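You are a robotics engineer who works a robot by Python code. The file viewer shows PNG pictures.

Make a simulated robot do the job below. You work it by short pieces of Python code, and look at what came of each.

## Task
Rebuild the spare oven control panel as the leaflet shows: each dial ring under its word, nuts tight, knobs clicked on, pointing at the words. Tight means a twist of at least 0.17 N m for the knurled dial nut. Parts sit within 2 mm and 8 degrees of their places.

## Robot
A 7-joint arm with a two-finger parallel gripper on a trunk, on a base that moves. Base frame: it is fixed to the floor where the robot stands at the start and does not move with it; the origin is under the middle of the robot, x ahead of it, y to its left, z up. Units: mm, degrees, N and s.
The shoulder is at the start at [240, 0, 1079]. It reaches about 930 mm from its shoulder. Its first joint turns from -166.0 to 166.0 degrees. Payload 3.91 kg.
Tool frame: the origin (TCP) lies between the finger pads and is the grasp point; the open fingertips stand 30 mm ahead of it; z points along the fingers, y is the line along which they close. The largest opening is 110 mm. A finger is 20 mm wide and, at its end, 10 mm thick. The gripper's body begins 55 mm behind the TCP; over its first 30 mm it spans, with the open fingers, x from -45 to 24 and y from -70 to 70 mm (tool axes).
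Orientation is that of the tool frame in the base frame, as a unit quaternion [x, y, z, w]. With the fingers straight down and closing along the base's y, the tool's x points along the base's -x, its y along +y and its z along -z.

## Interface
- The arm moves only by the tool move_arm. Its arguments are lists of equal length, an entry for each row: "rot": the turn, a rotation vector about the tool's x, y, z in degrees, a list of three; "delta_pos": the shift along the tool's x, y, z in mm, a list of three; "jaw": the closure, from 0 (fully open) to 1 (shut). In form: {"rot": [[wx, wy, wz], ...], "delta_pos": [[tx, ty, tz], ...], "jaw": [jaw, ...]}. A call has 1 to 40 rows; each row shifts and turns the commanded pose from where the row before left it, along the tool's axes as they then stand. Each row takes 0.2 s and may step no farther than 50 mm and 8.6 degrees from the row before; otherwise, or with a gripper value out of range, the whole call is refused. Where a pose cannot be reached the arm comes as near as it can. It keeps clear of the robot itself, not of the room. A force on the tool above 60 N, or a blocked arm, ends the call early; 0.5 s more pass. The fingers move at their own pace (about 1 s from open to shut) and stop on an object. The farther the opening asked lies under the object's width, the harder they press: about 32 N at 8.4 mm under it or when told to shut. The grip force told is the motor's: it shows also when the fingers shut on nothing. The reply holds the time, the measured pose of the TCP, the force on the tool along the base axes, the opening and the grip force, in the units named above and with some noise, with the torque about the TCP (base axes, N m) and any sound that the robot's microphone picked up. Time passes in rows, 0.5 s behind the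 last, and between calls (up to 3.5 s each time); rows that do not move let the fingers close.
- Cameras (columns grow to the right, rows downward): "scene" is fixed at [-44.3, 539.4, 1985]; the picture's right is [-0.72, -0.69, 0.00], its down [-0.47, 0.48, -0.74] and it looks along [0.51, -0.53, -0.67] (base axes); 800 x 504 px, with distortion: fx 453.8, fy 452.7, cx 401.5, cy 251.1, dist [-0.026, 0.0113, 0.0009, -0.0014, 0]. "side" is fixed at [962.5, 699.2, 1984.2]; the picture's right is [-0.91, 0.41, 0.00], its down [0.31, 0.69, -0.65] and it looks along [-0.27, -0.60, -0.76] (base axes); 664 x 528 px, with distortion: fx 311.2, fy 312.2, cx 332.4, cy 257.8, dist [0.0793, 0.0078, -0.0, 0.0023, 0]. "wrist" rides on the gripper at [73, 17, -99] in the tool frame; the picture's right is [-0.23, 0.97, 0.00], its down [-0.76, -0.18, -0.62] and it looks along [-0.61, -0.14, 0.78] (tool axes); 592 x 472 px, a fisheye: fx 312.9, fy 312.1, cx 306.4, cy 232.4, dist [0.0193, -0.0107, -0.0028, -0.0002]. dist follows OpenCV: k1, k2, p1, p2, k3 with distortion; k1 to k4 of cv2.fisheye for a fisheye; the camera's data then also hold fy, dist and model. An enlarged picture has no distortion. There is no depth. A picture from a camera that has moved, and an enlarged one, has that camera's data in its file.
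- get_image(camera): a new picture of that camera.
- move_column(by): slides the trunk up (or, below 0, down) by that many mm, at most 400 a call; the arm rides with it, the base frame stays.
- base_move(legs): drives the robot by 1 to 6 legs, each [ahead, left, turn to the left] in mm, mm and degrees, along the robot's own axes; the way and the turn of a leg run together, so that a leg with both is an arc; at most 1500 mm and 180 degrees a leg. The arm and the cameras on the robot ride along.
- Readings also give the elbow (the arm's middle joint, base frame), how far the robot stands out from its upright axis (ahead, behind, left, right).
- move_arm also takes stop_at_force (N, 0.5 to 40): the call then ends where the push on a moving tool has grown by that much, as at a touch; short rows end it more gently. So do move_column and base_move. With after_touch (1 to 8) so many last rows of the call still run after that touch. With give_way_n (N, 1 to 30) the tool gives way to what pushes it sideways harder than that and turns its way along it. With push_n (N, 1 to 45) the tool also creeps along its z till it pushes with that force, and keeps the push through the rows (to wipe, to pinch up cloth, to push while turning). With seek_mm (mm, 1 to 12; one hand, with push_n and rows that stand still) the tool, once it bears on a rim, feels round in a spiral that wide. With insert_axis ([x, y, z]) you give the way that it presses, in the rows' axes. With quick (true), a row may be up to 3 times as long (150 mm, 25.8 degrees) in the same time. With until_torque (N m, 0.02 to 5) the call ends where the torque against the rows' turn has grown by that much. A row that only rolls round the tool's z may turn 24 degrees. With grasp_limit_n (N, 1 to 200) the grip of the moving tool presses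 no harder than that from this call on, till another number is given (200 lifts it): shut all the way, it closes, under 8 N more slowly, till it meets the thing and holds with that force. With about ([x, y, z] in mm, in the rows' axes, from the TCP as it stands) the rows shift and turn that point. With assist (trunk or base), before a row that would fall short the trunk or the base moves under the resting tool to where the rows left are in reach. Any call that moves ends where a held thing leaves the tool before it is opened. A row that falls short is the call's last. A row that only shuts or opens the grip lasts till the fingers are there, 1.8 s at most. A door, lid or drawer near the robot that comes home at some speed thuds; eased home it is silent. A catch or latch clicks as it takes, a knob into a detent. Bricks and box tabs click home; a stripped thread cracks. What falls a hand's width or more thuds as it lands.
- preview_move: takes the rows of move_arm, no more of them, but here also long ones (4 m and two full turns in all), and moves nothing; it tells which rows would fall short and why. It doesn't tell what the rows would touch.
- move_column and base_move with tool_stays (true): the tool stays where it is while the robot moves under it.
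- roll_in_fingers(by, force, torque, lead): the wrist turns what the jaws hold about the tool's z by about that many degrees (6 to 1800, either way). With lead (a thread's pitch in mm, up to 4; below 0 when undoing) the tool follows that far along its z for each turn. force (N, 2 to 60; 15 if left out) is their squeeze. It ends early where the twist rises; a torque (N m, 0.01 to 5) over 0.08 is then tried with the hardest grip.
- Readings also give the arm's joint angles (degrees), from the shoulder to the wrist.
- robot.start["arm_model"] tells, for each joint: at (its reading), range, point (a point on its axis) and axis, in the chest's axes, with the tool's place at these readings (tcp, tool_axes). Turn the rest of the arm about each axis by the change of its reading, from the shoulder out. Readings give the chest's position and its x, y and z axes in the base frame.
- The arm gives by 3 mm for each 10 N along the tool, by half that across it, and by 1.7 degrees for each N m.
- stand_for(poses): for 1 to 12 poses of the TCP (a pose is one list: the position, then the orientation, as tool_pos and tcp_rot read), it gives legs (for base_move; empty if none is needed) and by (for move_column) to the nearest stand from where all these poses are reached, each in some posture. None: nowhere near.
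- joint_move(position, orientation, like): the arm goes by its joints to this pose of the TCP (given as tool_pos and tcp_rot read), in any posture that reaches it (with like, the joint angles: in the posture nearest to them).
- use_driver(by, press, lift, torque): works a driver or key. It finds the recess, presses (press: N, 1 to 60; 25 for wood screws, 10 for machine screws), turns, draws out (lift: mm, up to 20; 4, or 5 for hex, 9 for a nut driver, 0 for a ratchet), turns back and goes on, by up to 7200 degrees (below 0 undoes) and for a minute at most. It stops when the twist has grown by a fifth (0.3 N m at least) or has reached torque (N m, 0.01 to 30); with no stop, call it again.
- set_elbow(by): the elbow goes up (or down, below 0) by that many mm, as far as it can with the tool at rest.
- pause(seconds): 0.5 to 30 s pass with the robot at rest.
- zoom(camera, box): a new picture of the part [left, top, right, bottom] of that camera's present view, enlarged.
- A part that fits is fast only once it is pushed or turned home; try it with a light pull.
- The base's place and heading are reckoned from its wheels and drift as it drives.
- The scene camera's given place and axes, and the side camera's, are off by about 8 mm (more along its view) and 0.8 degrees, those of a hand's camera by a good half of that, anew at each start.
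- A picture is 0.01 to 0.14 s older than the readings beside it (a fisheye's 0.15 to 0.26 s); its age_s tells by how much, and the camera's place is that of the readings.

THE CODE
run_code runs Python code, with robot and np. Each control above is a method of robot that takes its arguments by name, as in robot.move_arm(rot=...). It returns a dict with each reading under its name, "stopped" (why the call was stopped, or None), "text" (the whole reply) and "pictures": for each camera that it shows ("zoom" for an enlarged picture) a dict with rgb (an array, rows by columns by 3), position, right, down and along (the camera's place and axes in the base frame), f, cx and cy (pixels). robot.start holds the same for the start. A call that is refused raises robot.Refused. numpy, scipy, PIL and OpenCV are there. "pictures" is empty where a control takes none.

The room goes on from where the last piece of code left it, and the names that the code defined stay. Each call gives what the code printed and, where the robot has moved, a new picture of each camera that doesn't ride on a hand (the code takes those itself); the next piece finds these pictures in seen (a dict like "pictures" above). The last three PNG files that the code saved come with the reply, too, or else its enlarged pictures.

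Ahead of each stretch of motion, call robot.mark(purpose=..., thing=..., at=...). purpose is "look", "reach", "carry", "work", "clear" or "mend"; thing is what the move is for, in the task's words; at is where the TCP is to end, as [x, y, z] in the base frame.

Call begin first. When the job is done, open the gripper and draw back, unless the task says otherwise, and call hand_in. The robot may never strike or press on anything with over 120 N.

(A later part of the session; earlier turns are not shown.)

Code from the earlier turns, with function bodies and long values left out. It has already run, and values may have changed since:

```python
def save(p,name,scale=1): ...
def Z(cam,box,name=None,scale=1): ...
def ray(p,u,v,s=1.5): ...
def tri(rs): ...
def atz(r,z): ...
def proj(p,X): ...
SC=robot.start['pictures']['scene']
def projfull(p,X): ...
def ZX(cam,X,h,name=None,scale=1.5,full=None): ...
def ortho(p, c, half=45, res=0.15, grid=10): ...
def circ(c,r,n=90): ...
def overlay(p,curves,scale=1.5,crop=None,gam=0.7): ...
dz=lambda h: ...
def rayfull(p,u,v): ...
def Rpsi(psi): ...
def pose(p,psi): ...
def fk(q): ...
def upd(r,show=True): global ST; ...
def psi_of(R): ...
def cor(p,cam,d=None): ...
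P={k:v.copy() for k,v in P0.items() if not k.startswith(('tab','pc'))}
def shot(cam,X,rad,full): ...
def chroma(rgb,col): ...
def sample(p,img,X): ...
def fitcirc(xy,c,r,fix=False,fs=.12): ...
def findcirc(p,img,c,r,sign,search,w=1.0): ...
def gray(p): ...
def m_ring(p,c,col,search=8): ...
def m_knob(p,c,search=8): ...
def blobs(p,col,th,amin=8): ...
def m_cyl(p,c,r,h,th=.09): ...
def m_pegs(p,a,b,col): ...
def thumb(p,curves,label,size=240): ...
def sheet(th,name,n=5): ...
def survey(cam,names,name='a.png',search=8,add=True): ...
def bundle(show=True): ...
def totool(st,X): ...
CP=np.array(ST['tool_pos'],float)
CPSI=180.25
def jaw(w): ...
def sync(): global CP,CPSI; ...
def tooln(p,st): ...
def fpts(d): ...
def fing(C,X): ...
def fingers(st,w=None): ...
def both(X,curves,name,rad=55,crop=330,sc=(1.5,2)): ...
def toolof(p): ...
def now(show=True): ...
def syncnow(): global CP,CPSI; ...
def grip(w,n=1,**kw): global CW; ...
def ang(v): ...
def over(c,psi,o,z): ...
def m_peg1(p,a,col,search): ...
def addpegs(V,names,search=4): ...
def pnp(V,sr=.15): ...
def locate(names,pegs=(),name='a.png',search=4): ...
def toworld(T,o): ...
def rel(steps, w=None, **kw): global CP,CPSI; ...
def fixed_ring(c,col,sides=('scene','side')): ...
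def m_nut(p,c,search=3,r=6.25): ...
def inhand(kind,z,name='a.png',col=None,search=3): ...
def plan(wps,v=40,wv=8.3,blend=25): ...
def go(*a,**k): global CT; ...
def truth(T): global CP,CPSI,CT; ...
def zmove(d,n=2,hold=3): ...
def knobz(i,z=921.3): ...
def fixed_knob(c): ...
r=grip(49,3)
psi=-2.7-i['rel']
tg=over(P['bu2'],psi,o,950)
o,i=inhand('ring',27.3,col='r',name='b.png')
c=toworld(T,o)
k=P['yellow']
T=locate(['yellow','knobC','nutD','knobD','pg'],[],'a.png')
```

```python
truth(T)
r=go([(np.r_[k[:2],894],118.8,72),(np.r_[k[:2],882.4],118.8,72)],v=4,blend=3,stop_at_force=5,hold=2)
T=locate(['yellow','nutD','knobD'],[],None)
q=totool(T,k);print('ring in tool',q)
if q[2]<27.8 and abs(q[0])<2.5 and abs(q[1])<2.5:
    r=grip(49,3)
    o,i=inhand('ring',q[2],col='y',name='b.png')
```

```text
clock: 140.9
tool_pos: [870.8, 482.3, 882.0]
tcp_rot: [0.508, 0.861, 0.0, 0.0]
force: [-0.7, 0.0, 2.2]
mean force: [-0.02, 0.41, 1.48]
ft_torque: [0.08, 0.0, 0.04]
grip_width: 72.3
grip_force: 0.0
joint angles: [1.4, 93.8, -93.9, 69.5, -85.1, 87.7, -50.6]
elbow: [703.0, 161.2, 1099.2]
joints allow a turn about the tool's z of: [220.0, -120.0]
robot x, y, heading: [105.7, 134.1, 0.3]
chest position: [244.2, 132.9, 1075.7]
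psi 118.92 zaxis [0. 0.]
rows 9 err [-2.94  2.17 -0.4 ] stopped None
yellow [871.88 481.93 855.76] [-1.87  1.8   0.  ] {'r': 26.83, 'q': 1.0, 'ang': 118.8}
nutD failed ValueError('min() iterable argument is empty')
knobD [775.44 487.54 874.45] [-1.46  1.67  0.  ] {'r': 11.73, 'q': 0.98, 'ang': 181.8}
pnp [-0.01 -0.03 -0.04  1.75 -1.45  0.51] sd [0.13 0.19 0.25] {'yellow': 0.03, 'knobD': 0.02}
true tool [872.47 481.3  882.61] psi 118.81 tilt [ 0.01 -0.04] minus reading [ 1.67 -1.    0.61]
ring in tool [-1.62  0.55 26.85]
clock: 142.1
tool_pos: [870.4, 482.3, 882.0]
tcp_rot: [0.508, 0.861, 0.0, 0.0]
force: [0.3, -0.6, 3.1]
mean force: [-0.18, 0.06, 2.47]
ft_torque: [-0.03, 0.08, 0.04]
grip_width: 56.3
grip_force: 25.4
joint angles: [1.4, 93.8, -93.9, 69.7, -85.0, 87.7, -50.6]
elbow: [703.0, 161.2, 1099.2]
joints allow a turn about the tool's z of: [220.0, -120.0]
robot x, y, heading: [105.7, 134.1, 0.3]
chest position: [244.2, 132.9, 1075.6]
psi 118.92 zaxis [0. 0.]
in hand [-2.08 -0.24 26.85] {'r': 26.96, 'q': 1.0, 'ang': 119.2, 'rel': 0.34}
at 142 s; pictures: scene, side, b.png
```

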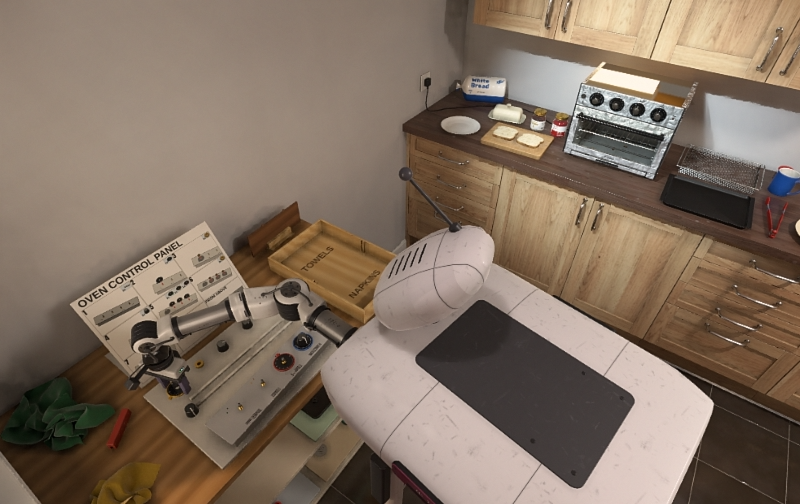

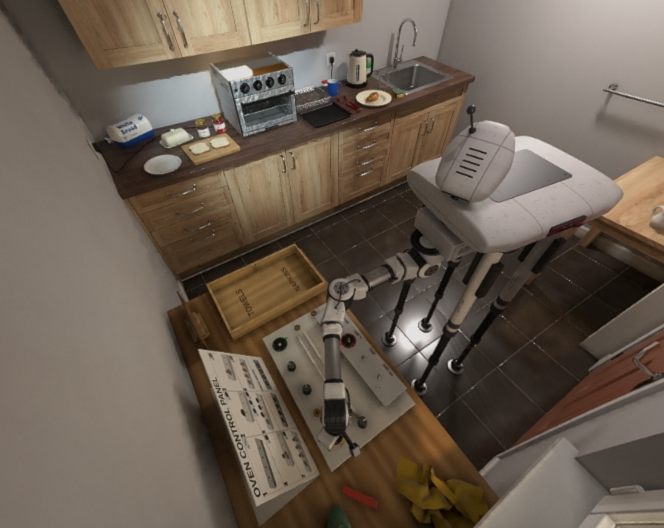

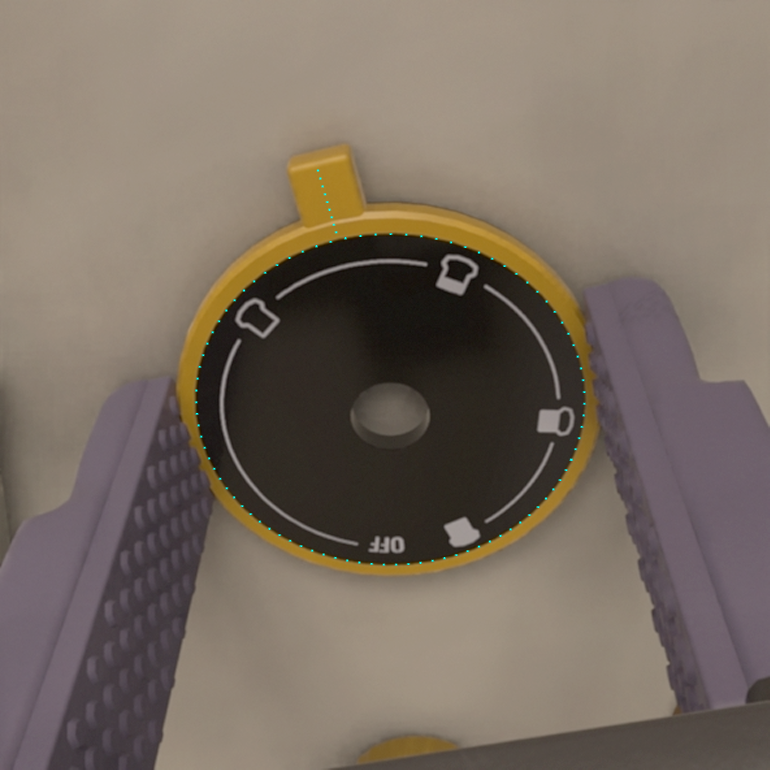

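```python
truth(T);CP[2]-=.7
psi=27.3-i['rel']
tg=over(P['bu3'],psi,o,951)
robot.mark(purpose='carry',thing='yellow dial ring',at=[tg[0],tg[1],922.3])
go([(CP+dz(12),CPSI,49),(np.r_[CP[:2],965],CPSI-12,49),(tg+dz(14),psi+6,49),(tg,psi,49)],v=28,hold=2)
o,i=inhand('ring',26.9,col='y',name='b.png')
T=locate(['knob1','red','py','pg','bu4','knobD'],[],'a.png')
c=toworld(T,o);print('ring',c,c-P['bu3'],'tab',T['psi']+i['rel'])
print(fixed_ring(c,'y')-P['bu3'])
```

```text
clock: 145.4
tool_pos: [683.9, 316.3, 948.8]
tcp_rot: [0.972, 0.235, -0.001, 0.001]
force: [-0.5, 0.8, -0.1]
mean force: [0.55, 0.09, -0.72]
ft_torque: [-0.01, 0.03, 0.0]
grip_width: 56.3
grip_force: 25.1
joint angles: [36.6, 107.5, -86.2, 125.2, -73.5, 83.2, 61.2]
elbow: [640.3, -44.2, 1188.9]
joints allow a turn about the tool's z of: [110.0, -230.0]
robot x, y, heading: [105.7, 134.1, 0.3]
chest position: [245.1, 132.9, 1077.2]
psi 27.18 zaxis [-0.08 -0.14]
rows 16 err [-2.98  1.1  -2.2 ] stopped None
in hand [-2.06 -0.27 26.9 ] {'r': 27.0, 'q': 1.0, 'ang': 27.5, 'rel': 0.33}
knob1 [717.64 152.9  920.96] [-1.87 -1.38  0.  ] {'r': 11.86, 'q': 0.97, 'ang': 194.4}
red [700.7  232.97 895.42] [-1.84 -0.74  0.  ] {'r': 27.04, 'q': 0.92, 'ang': 358.4}
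py [-1.61 -0.67  0.  ] [-1.56 -0.64  0.01]
pg [-1.3  -0.81  0.  ] [-1.27 -0.83  0.04]
bu4 [666.04 393.87 901.35] [-1.48 -0.63  0.  ] {'r': 4.9, 'q': 0.93}
knobD failed TypeError("'NoneType' object is not subscriptable")
pnp [ 0.18 -0.03  0.05  1.56  0.44 -0.04] sd [0.14 0.12 0.11] {'knob1': 0.07, 'red': 0.09, 'py1': 0.04, 'py2': 0.0, 'pg1': 0.05, 'pg2': 0.02, 'bu4': 0.09}
true tool [687.25 314.61 949.02] psi 27.22 tilt [0.   0.02] minus reading [ 3.35 -1.69  0.22]
ring [685.3  313.92 922.12] [ 0.39 -0.55 20.79] tab 27.552729312848044
scene [685.82 313.95 922.12] {'r': 27.03, 'q': 0.64, 'ang': 347.1}
side [685.55 313.73 922.12] {'r': 26.97, 'q': 0.61, 'ang': 27.4}
fixed cameras [685.63 313.94 922.44] [0.1, 0.1]
[ 0.72 -0.54 21.12]
at 145 s; pictures: scene, side, b.png, a.png
```

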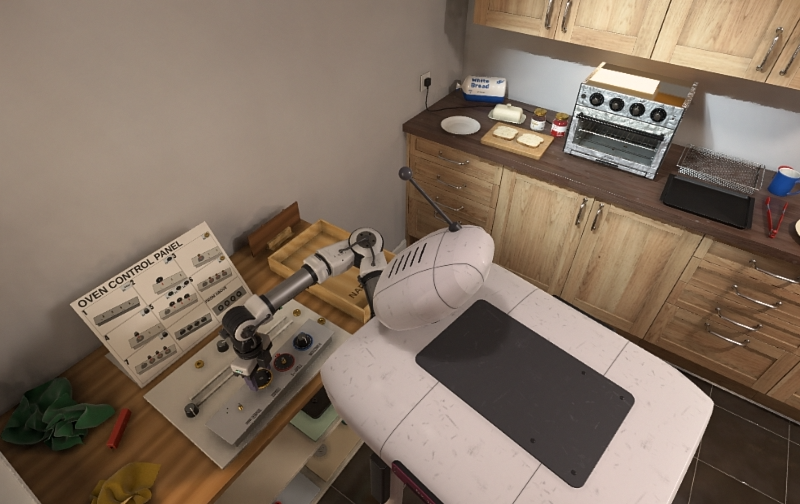

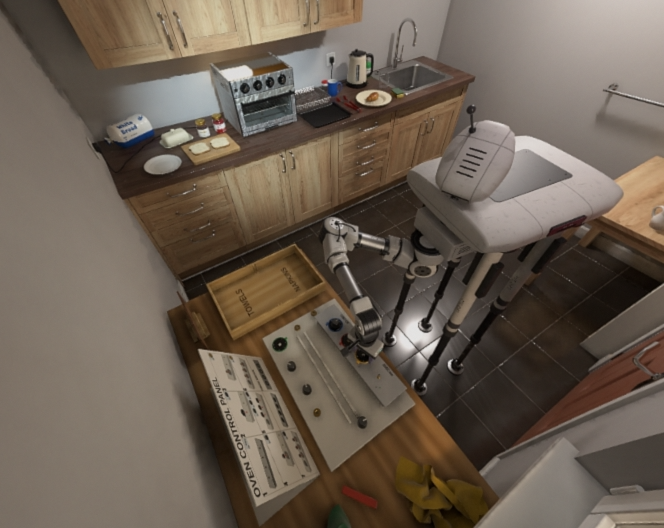

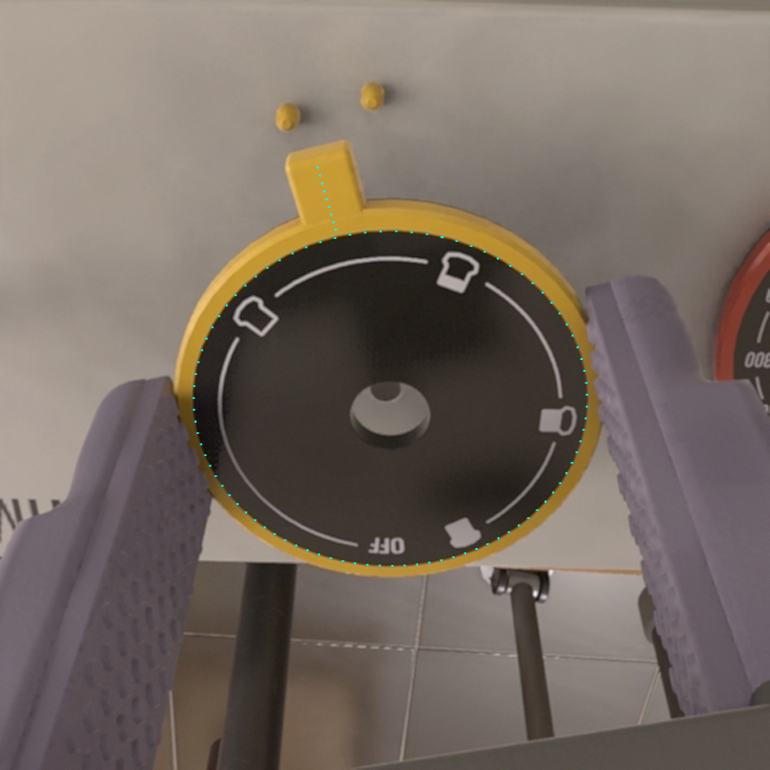

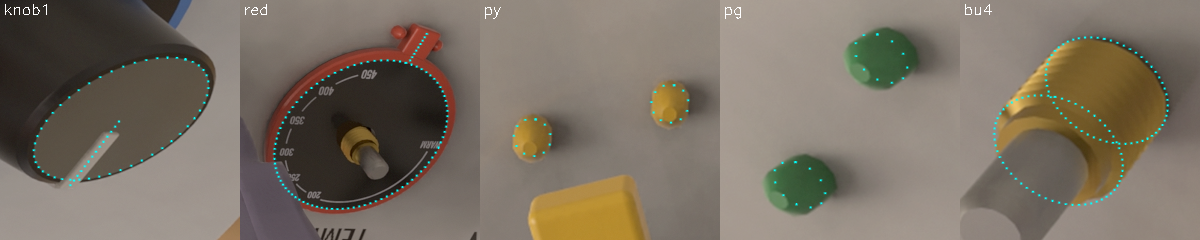

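```python
r=rel([([-.6,.55,-3],-.2),([-.6,.55,-28.5],-.2)],v=2.5,blend=1,stop_at_force=6,hold=2)
T=locate(['knob1','red','pg'],[],None)
c=toworld(T,o);print('ring',c,c-P['bu3'],'tab',T['psi']+i['rel'])
print(fixed_ring(c,'y')-P['bu3'])
inhand('ring',26.9,col='y',name='b.png');
```

```text
clock: 148.8
tool_pos: [684.4, 316.1, 921.9]
tcp_rot: [0.973, 0.231, 0.0, 0.001]
force: [0.3, -0.4, 1.2]
mean force: [0.0, -0.39, 1.63]
ft_torque: [0.06, -0.02, 0.02]
grip_width: 56.3
grip_force: 25.5
joint angles: [35.9, 105.9, -89.9, 125.9, -76.8, 80.9, 62.6]
elbow: [645.4, -38.5, 1176.6]
joints allow a turn about the tool's z of: [110.0, -230.0]
robot x, y, heading: [105.7, 134.1, 0.3]
chest position: [245.1, 132.8, 1077.3]
psi 26.71 zaxis [ 0.03 -0.11]
rows 16 err [ 1.1  -0.75  1.6 ] stopped None
knob1 failed TypeError("'NoneType' object is not subscriptable")
red [700.15 234.44 895.42] [-2.39  0.72  0.  ] {'r': 26.81, 'q': 0.88, 'ang': 358.5}
pg [-1.83 -0.52  0.  ] [-1.74 -0.56  0.04]
pnp [ 0.05 -0.    0.11  2.59 -0.16  0.86] sd [0.12 0.24 0.13] {'red': 0.03, 'pg1': 0.02, 'pg2': 0.0}
true tool [687.38 315.75 922.29] psi 26.74 tilt [-0.09 -0.03] minus reading [ 2.98 -0.35  0.39]
ring [685.38 315.05 895.39] [ 0.47  0.57 -5.93] tab 27.07706273065375
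scene [685.57 314.92 895.39] {'r': 26.99, 'q': 0.7, 'ang': 344.9}
side [685.57 314.85 895.39] {'r': 26.88, 'q': 0.63, 'ang': 27.1}
fixed cameras [685.57 314.89 895.4 ] [0.0, 0.0]
[ 0.66  0.42 -5.92]
in hand [-2.04 -0.28 26.9 ] {'r': 27.01, 'q': 1.0, 'ang': 26.6, 'rel': -0.03}
at 149 s; pictures: scene, side, b.png
```

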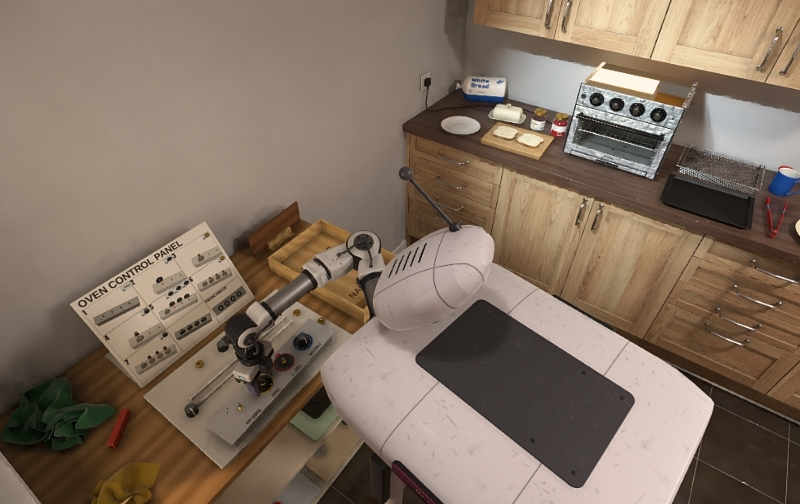

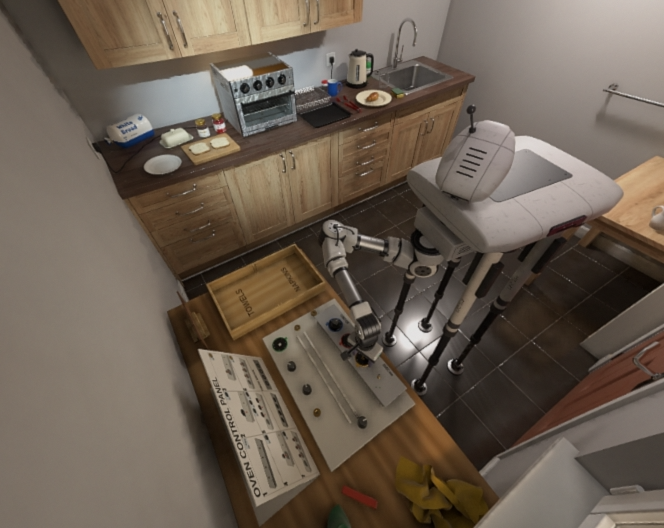

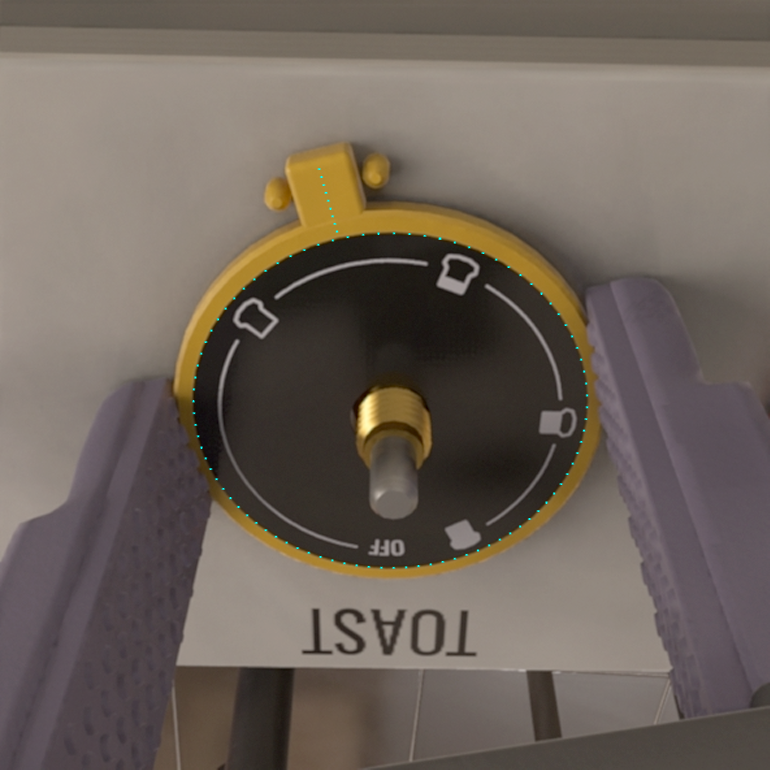

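```python
truth(T);CP[2]-=.5
robot.mark(purpose='clear',thing='yellow dial ring',at=[CP[0],CP[1],965])
go([(CP+dz(.5),CPSI,66)],hold=2)
k=P['green']
robot.mark(purpose='reach',thing='green dial ring',at=[k[0],k[1],882.7])
wp=[(CP+dz(14),CPSI,66),(np.r_[CP[:2],978],CPSI+6,68),(np.r_[k[:2],955],158,72),(np.r_[k[:2],900],165,72)]
print(robot.preview_move(**plan(wp,v=32)[0])['text'])
go(wp,v=32,blend=25,hold=2)
P['yellow']=fixed_ring(np.r_[P['bu3'][:2]+[.6,.4],895.4],'y');print(P['yellow']-P['bu3'])
T=locate(['green','knobA','nutA','knobC'],[],'a.png')
print('ring in tool',totool(T,k))
save(robot.get_image(camera='wrist')['pictures']['wrist'],'b.png',1.5)
```

```text
clock: 150.0
tool_pos: [685.0, 316.0, 922.7]
tcp_rot: [0.973, 0.231, 0.0, 0.001]
force: [-0.2, 0.0, 0.0]
mean force: [-0.25, 0.05, -0.02]
ft_torque: [-0.01, -0.01, 0.0]
grip_width: 66.0
grip_force: 0.1
joint angles: [36.0, 106.0, -89.8, 126.1, -76.8, 80.9, 62.6]
elbow: [645.6, -39.8, 1177.2]
joints allow a turn about the tool's z of: [110.0, -230.0]
robot x, y, heading: [105.7, 134.1, 0.3]
chest position: [245.2, 132.8, 1077.2]
psi 26.71 zaxis [ 0.03 -0.11]
rows 3 err [-2.38  0.25  0.41] stopped None
every row is in reach
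clock: 154.5
tool_pos: [937.3, 121.2, 900.0]
tcp_rot: [0.13, 0.991, -0.001, -0.002]
force: [0.1, 1.0, 0.4]
mean force: [0.15, -0.31, -0.18]
ft_torque: [-0.01, -0.02, 0.03]
grip_width: 72.5
grip_force: 0.1
joint angles: [41.7, 91.4, -87.5, 80.7, -88.9, 92.9, -125.7]
elbow: [637.7, -78.0, 1085.2]
joints allow a turn about the tool's z of: [300.0, -40.0]
robot x, y, heading: [105.7, 134.1, 0.3]
chest position: [245.1, 132.8, 1076.7]
psi 165.05 zaxis [-0.24 -0.08]
rows 22 err [-2.67  0.5   0.  ] stopped None
scene [684.77 314.29 895.4 ] {'r': 27.01, 'q': 1.0, 'ang': 28.9}
side [684.81 314.25 895.4 ] {'r': 26.93, 'q': 1.0, 'ang': 27.2}
fixed cameras [684.8  314.26 895.36] [0.0, 0.0]
[-0.11 -0.21 -5.96]
green [939.01 121.59 855.8 ] [-0.96  0.89  0.  ] {'r': 26.85, 'q': 1.0, 'ang': 205.2}
knobA [926.35 221.88 874.5 ] [-0.57  0.35  0.  ] {'r': 11.76, 'q': 0.97, 'ang': 319.9}
nutA [854.56  84.33 858.05] [-0.47  1.37  0.  ] {'r': 12.32, 'q': 0.94}
knobC failed TypeError("'NoneType' object is not subscriptable")
pnp [-0.07 -0.    0.13  0.48 -0.64  0.87] sd [0.14 0.16 0.18] {'green': 0.06, 'knobA': 0.04, 'nutA': 0.02}
true tool [937.73 120.5  900.39] psi 165.12 tilt [-0.24 -0.11] minus reading [ 0.43 -0.7   0.39]
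ring in tool [-2.28  0.9  44.59]
at 155 s; pictures: scene, side, a.png, b.png
```

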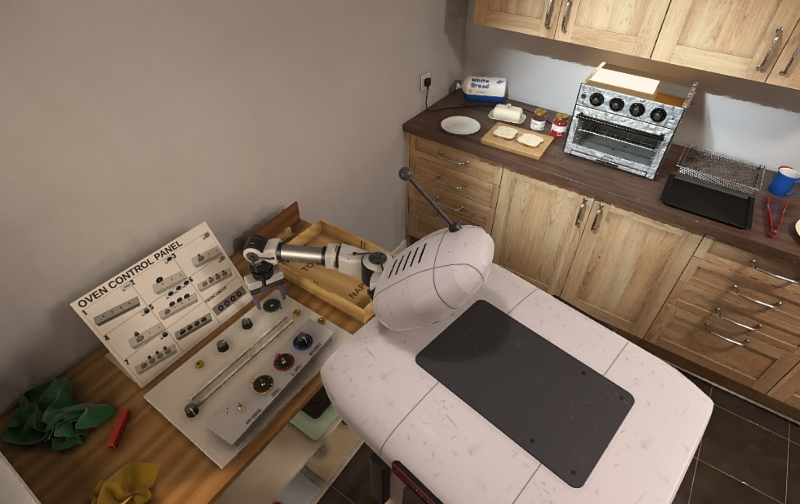

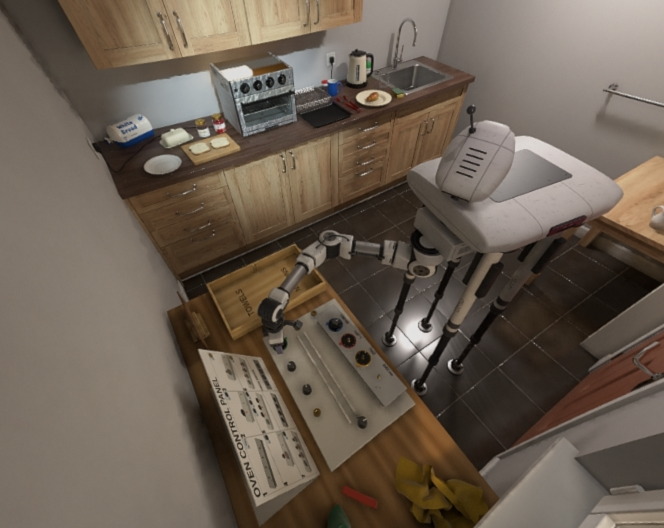

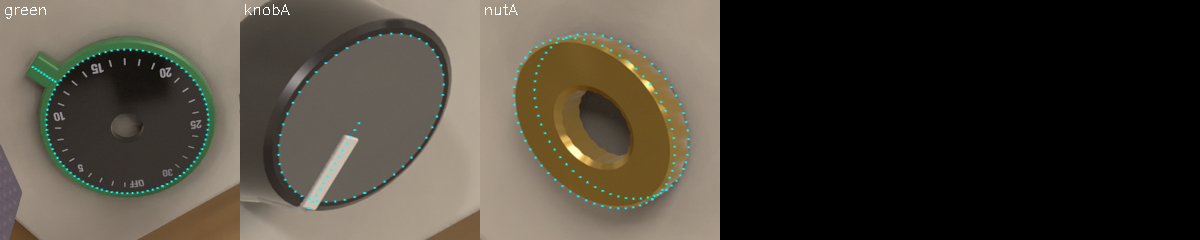

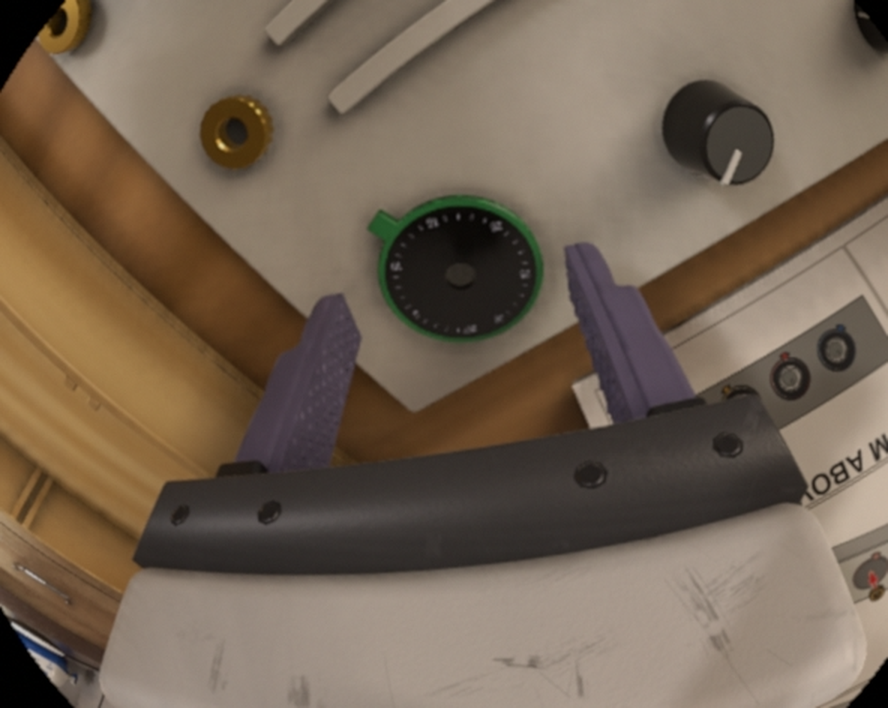

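```python
truth(T)
r=go([(np.r_[k[:2],893],165,72),(np.r_[k[:2],882.4],165,72)],v=4,blend=3,stop_at_force=5,hold=2)
T=locate(['green','knobA','nutA'],[],None)
q=totool(T,k);print('ring in tool',q)
if q[2]<27.8 and abs(q[0])<2.5 and abs(q[1])<2.5:
    r=grip(49,3)
    o,i=inhand('ring',q[2],col='g',name='b.png')
```

```text
clock: 156.5
tool_pos: [940.7, 122.0, 882.1]
tcp_rot: [0.13, 0.991, 0.0, 0.0]
force: [0.7, 0.3, 2.2]
mean force: [-0.14, 0.05, 1.54]
ft_torque: [0.07, -0.08, 0.01]
grip_width: 72.6
grip_force: 0.2
joint angles: [41.5, 90.1, -88.7, 80.3, -90.0, 91.4, -126.0]
elbow: [639.6, -76.1, 1076.4]
joints allow a turn about the tool's z of: [300.0, -40.0]
robot x, y, heading: [105.7, 134.1, 0.3]
chest position: [245.0, 132.8, 1076.8]
psi 165.05 zaxis [0. 0.]
rows 9 err [ 0.73  1.3  -0.3 ] stopped None
green [938.65 121.56 855.8 ] [-1.32  0.86  0.  ] {'r': 26.87, 'q': 1.0, 'ang': 205.2}
knobA [926.02 222.07 874.5 ] [-0.9   0.54  0.  ] {'r': 11.8, 'q': 0.99, 'ang': 320.3}
nutA [854.05  84.09 858.05] [-0.98  1.13  0.  ] {'r': 12.34, 'q': 0.94}
pnp [-0.07 -0.04  0.1   0.96 -0.67  0.47] sd [0.11 0.13 0.17] {'green': 0.07, 'knobA': 0.05, 'nutA': 0.01}
true tool [940.11 120.98 882.47] psi 165.05 tilt [-0.18 -0.02] minus reading [-0.59 -1.02  0.37]
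ring in tool [-0.01 -0.28 26.67]
clock: 157.9
tool_pos: [940.6, 122.2, 882.1]
tcp_rot: [0.13, 0.991, 0.0, 0.0]
force: [0.3, 0.6, 3.4]
mean force: [0.26, 0.42, 2.38]
ft_torque: [-0.01, -0.03, -0.01]
grip_width: 57.6
grip_force: 27.0
joint angles: [41.5, 90.1, -88.7, 80.4, -90.1, 91.4, -125.9]
elbow: [638.0, -76.7, 1078.9]
joints allow a turn about the tool's z of: [300.0, -40.0]
robot x, y, heading: [105.7, 134.1, 0.3]
chest position: [245.0, 132.8, 1076.7]
psi 165.05 zaxis [0. 0.]
in hand [-0.16 -0.23 26.67] {'r': 26.99, 'q': 1.0, 'ang': 205.2, 'rel': 40.25}
at 158 s; pictures: scene, side, b.png
```

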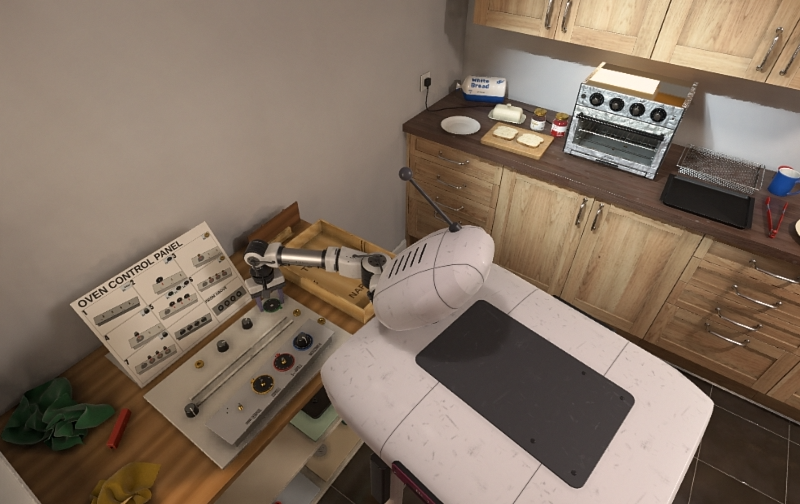

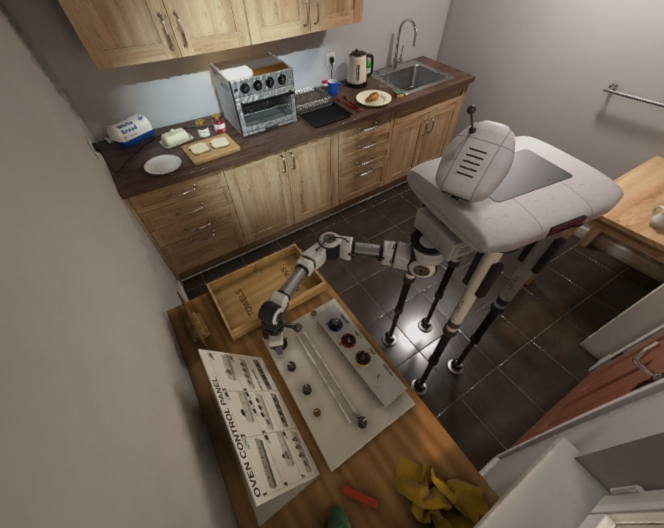

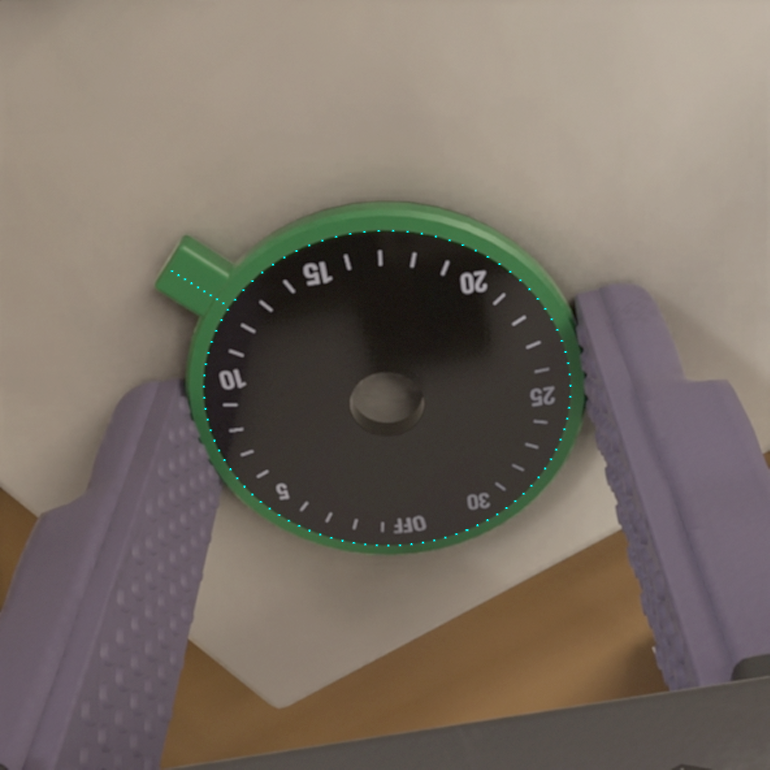

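```python
truth(T);CP[2]-=.7
psi=57.35-i['rel']
tg=over(P['bu4'],psi,o,951)
robot.mark(purpose='carry',thing='green dial ring',at=[tg[0],tg[1],922.2])
go([(CP+dz(12),CPSI,49),(np.r_[CP[:2],968],CPSI-12,49),(tg+dz(17),psi+6,49),(tg,psi,49)],v=32,hold=2)
o,i=inhand('ring',26.7,col='g',name='b.png')
T=locate(['yellow','red','pg','knobD'],[],'a.png')
c=toworld(T,o);print('ring',c,c-P['bu4'],'tab',T['psi']+i['rel'])
print(fixed_ring(c,'g')-P['bu4'])
```

```text
clock: 162.7
tool_pos: [667.6, 394.6, 950.3]
tcp_rot: [0.989, 0.145, 0.0, 0.001]
force: [-0.1, -0.3, -0.3]
mean force: [-0.12, -0.07, -0.67]
ft_torque: [0.01, 0.02, -0.01]
grip_width: 57.6
grip_force: 26.9
joint angles: [22.8, 108.6, -88.2, 119.7, -72.9, 82.5, 79.4]
elbow: [676.0, 34.5, 1193.0]
joints allow a turn about the tool's z of: [100.0, -250.0]
robot x, y, heading: [105.7, 134.1, 0.3]
chest position: [244.5, 132.9, 1076.3]
psi 16.68 zaxis [ 0.02 -0.11]
rows 23 err [-0.14  0.28 -0.7 ] stopped None
in hand [-0.11 -0.25 26.7 ] {'r': 27.04, 'q': 1.0, 'ang': 57.1, 'rel': 40.26}
yellow [683.06 313.59 895.36] [-1.74 -0.67  0.  ] {'r': 27.04, 'q': 1.0, 'ang': 27.2}
red [700.84 232.66 895.42] [-1.7  -1.05  0.  ] {'r': 27.01, 'q': 0.99, 'ang': 359.1}
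pg failed TypeError('cannot unpack non-iterable NoneType object')
knobD failed TypeError("'NoneType' object is not subscriptable")
pnp [ 0.01 -0.01  0.02  1.41  0.28 -0.66] sd [0.36 0.3  0.61] {'yellow': 0.01, 'red': 0.0}
true tool [669.63 393.27 949.75] psi 16.87 tilt [-0.01 -0.03] minus reading [ 2.03 -1.33 -0.55]
ring [669.45 393.46 923.05] [ 1.93 -1.03 21.7 ] tab 57.12363798064925
scene [670.   393.35 923.05] {'r': 27.04, 'q': 0.72, 'ang': 141.1}
side [670.05 393.41 923.05] {'r': 26.55, 'q': 0.52, 'ang': 58.2}
fixed cameras [670.04 393.36 922.99] [0.0, 0.0]
[ 2.52 -1.14 21.64]
at 163 s; pictures: scene, side, b.png, a.png
```

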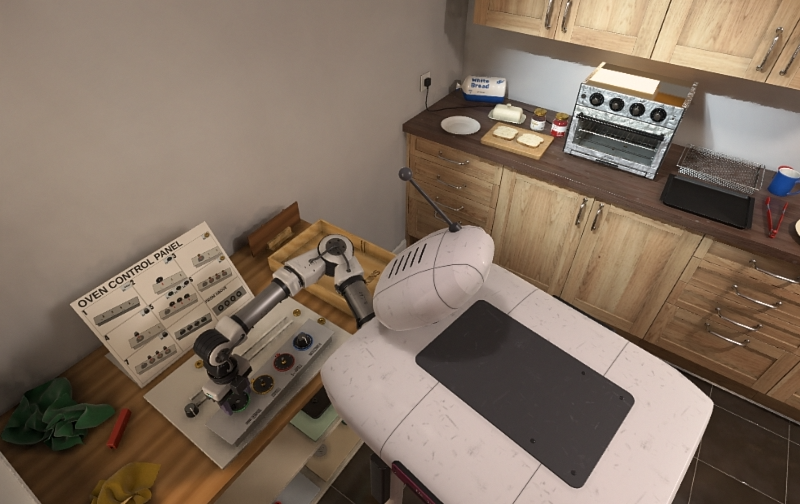

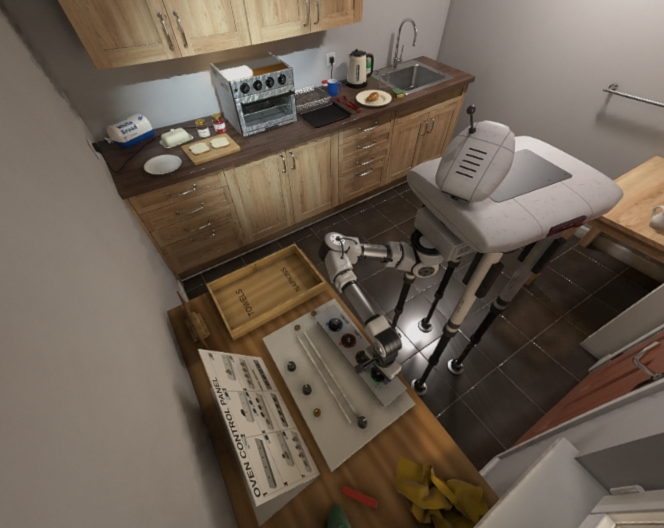

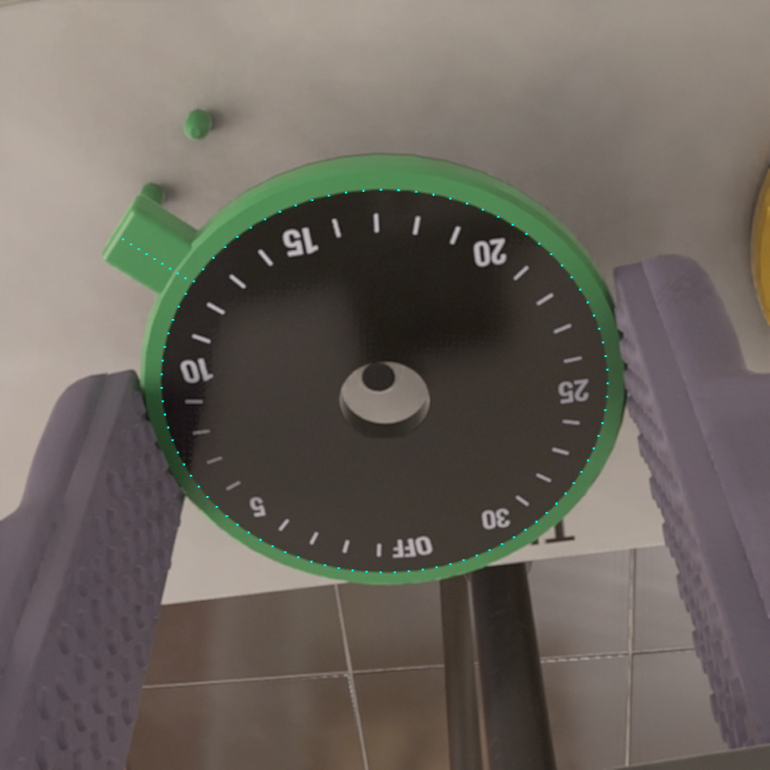

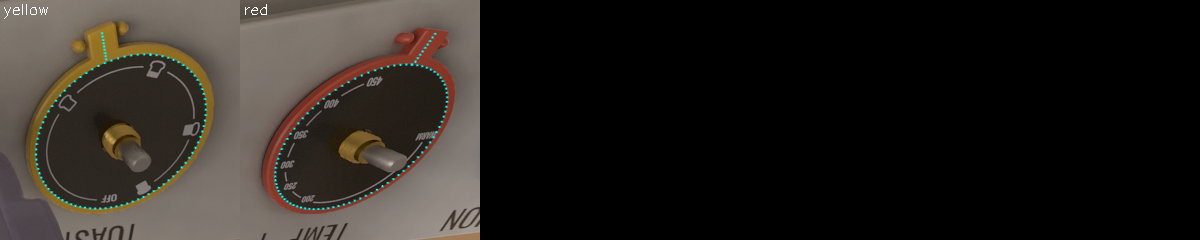

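```python
r=rel([([-2.4,1.1,-3],.2),([-2.4,1.1,-29],.2)],v=2.5,blend=1,stop_at_force=6,hold=2)
T=locate(['yellow','red'],[],None)
c=toworld(T,o);print('ring',c,c-P['bu4'],'tab',T['psi']+i['rel'])
print(fixed_ring(c,'g')-P['bu4'])
inhand('ring',26.7,col='g',name='b.png');
```

```text
clock: 166.1
tool_pos: [664.5, 396.2, 922.2]
tcp_rot: [0.989, 0.148, 0.0, 0.002]
force: [0.1, -3.5, 1.3]
mean force: [-0.06, -3.77, 1.02]
ft_torque: [-0.08, 0.0, -0.05]
grip_width: 57.6
grip_force: 27.3
joint angles: [21.7, 106.1, -91.4, 120.5, -76.7, 81.1, 80.9]
elbow: [677.7, 40.7, 1179.2]
joints allow a turn about the tool's z of: [90.0, -250.0]
robot x, y, heading: [105.7, 134.1, 0.3]
chest position: [243.7, 131.4, 1076.9]
psi 17.02 zaxis [ 0.03 -0.23]
rows 16 err [-0.7  0.5  0.9] stopped None
yellow [682.33 314.93 895.36] [-2.47  0.66  0.  ] {'r': 26.88, 'q': 1.0, 'ang': 27.1}
red [699.83 234.31 895.42] [-2.71  0.59  0.  ] {'r': 26.94, 'q': 0.88, 'ang': 353.6}
pnp [ 0.03  0.    0.1   2.4  -0.63  0.13] sd [0.38 0.36 0.58] {'yellow': 0.03, 'red': 0.04}
true tool [667.7  394.92 921.97] psi 16.89 tilt [-0.03 -0.25] minus reading [ 3.2  -1.28 -0.23]
ring [667.5  395.01 895.27] [-0.01  0.51 -6.08] tab 57.14465675736665
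scene [667.4  394.91 895.27] {'r': 26.57, 'q': 0.52, 'ang': 145.0}
side [667.53 395.09 895.27] {'r': 27.02, 'q': 0.6, 'ang': 56.8}
fixed cameras [667.49 394.96 895.1 ] [0.1, 0.1]
[-0.03  0.46 -6.25]
in hand [-0.1  -0.21 26.7 ] {'r': 27.04, 'q': 1.0, 'ang': 56.0, 'rel': 39.22}
at 166 s; pictures: scene, side, b.png
```

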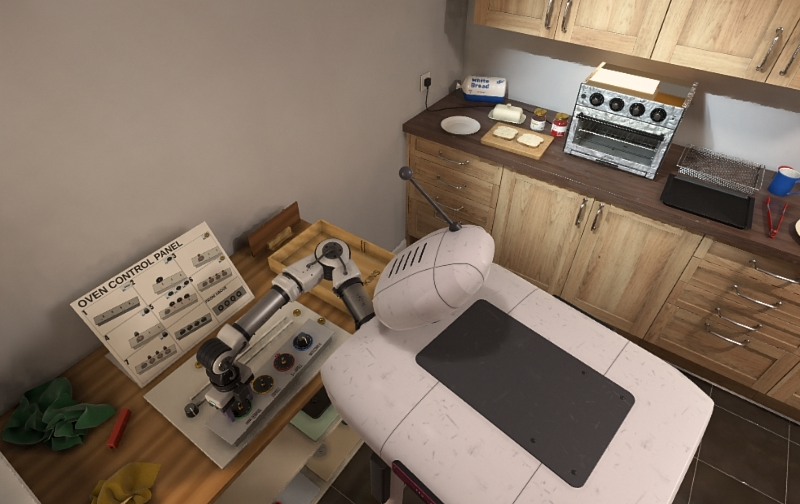

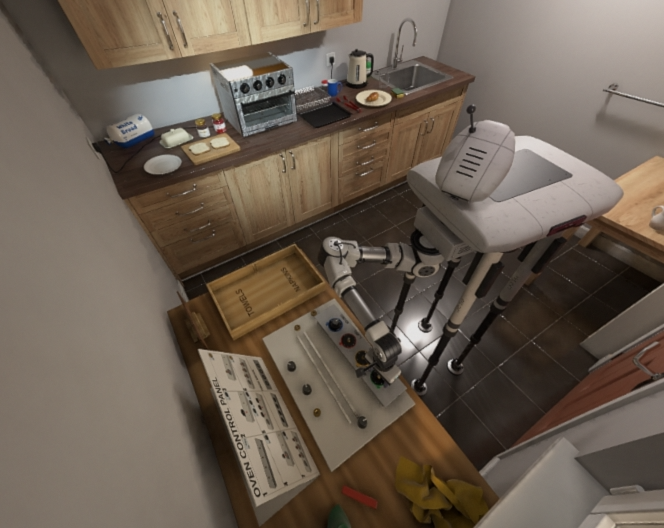

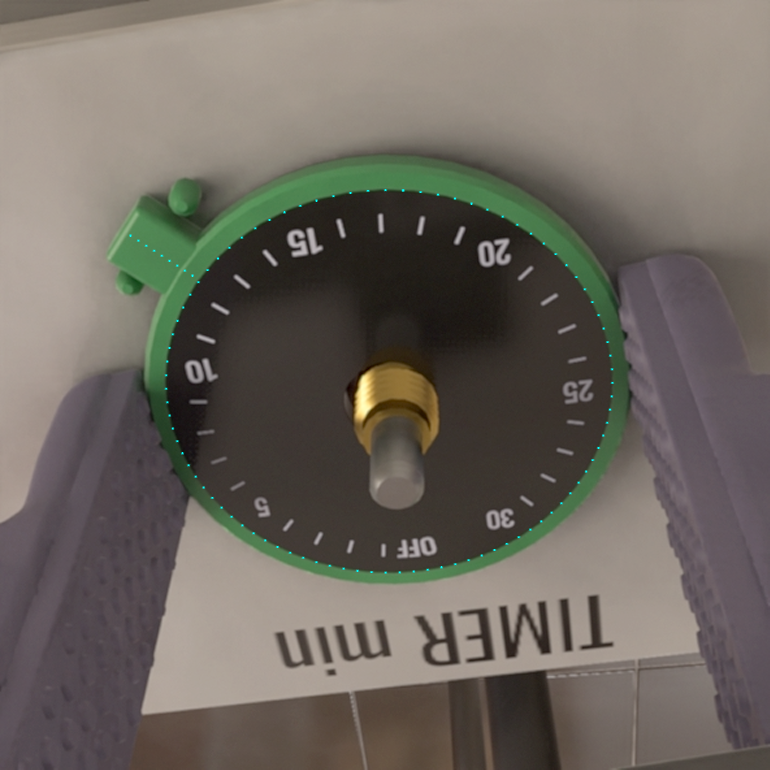

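```python
truth(T);CP+=[0,.6,-.3]
robot.mark(purpose='clear',thing='green dial ring',at=[CP[0],CP[1],965])
go([(CP+[0,-.6,.4],CPSI,67)],hold=2)
n=P['nutD']
robot.mark(purpose='reach',thing='knurled dial nut',at=[n[0],n[1],883.8])
go([(CP+dz(14),CPSI,67),(np.r_[CP[:2],975],CPSI,64),(np.r_[n[:2],955],17,38),(np.r_[n[:2],902],17,38)],v=30,blend=25,hold=2)
P['green']=fixed_ring(np.r_[P['bu4'][:2],895.4],'g');print(P['green']-P['bu4'])
T=locate(['nutD','knobC','knobD'],[],'a.png')
print('nut in tool',totool(T,n))
save(robot.get_image(camera='wrist')['pictures']['wrist'],'b.png',1.5)
save(shot('scene',P['bu3'],110,cor(SC,'scene')),'c.png',1.3)
```

```text
clock: 167.5
tool_pos: [664.5, 396.0, 922.1]
tcp_rot: [0.989, 0.147, 0.0, 0.001]
force: [0.0, 0.7, -0.5]
mean force: [0.13, -0.03, 0.04]
ft_torque: [0.0, 0.02, 0.0]
grip_width: 66.4
grip_force: 0.0
joint angles: [21.9, 106.1, -91.3, 120.7, -76.7, 80.9, 80.8]
elbow: [678.3, 37.1, 1176.6]
joints allow a turn about the tool's z of: [90.0, -250.0]
robot x, y, heading: [105.7, 134.1, 0.3]
chest position: [243.8, 131.7, 1076.9]
psi 16.91 zaxis [ 0.02 -0.11]
rows 3 err [-3.2   1.08  0.03] stopped None
clock: 170.6
tool_pos: [897.1, 402.1, 903.1]
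tcp_rot: [0.989, 0.15, 0.0, -0.001]
force: [-0.1, -0.8, -0.6]
mean force: [0.04, 0.17, 0.16]
ft_torque: [0.01, 0.0, -0.01]
grip_width: 39.6
grip_force: 0.0
joint angles: [11.4, 99.0, -97.3, 74.9, -79.4, 85.3, 45.6]
elbow: [702.2, 96.2, 1128.9]
joints allow a turn about the tool's z of: [130.0, -210.0]
robot x, y, heading: [105.7, 134.1, 0.3]
chest position: [243.7, 131.7, 1076.9]
psi 17.25 zaxis [-0.02  0.11]
rows 15 err [-2.69  2.93  1.1 ] stopped None
scene [667.62 395.1  895.4 ] {'r': 27.06, 'q': 1.0, 'ang': 58.2}
side [667.66 395.12 895.4 ] {'r': 27.0, 'q': 1.0, 'ang': 57.1}
fixed cameras [667.65 395.1  895.36] [0.0, 0.0]
[ 0.13  0.6  -5.98]
nutD [899.79 400.51 858.11] [0.   1.34 0.  ] {'r': 12.39, 'q': 0.96}
knobC [904.59 320.94 874.54] [-0.09  1.51  0.  ] {'r': 11.75, 'q': 0.98, 'ang': 262.0}
knobD [778.39 482.65 874.45] [ 1.48 -3.22  0.  ] {'r': 11.51, 'q': 0.48, 'ang': 286.0}
pnp [ 0.01  0.01  0.04  0.18 -1.33  0.3 ] sd [0.22 0.16 0.32] {'nutD': 0.02, 'knobC': 0.02}
true tool [898.65 400.56 902.71] psi 17.19 tilt [0.05 0.03] minus reading [ 1.55 -1.54 -0.39]
nut in tool [ 0.64  1.67 44.59]
at 171 s; pictures: scene, side, a.png, b.png, c.png
```

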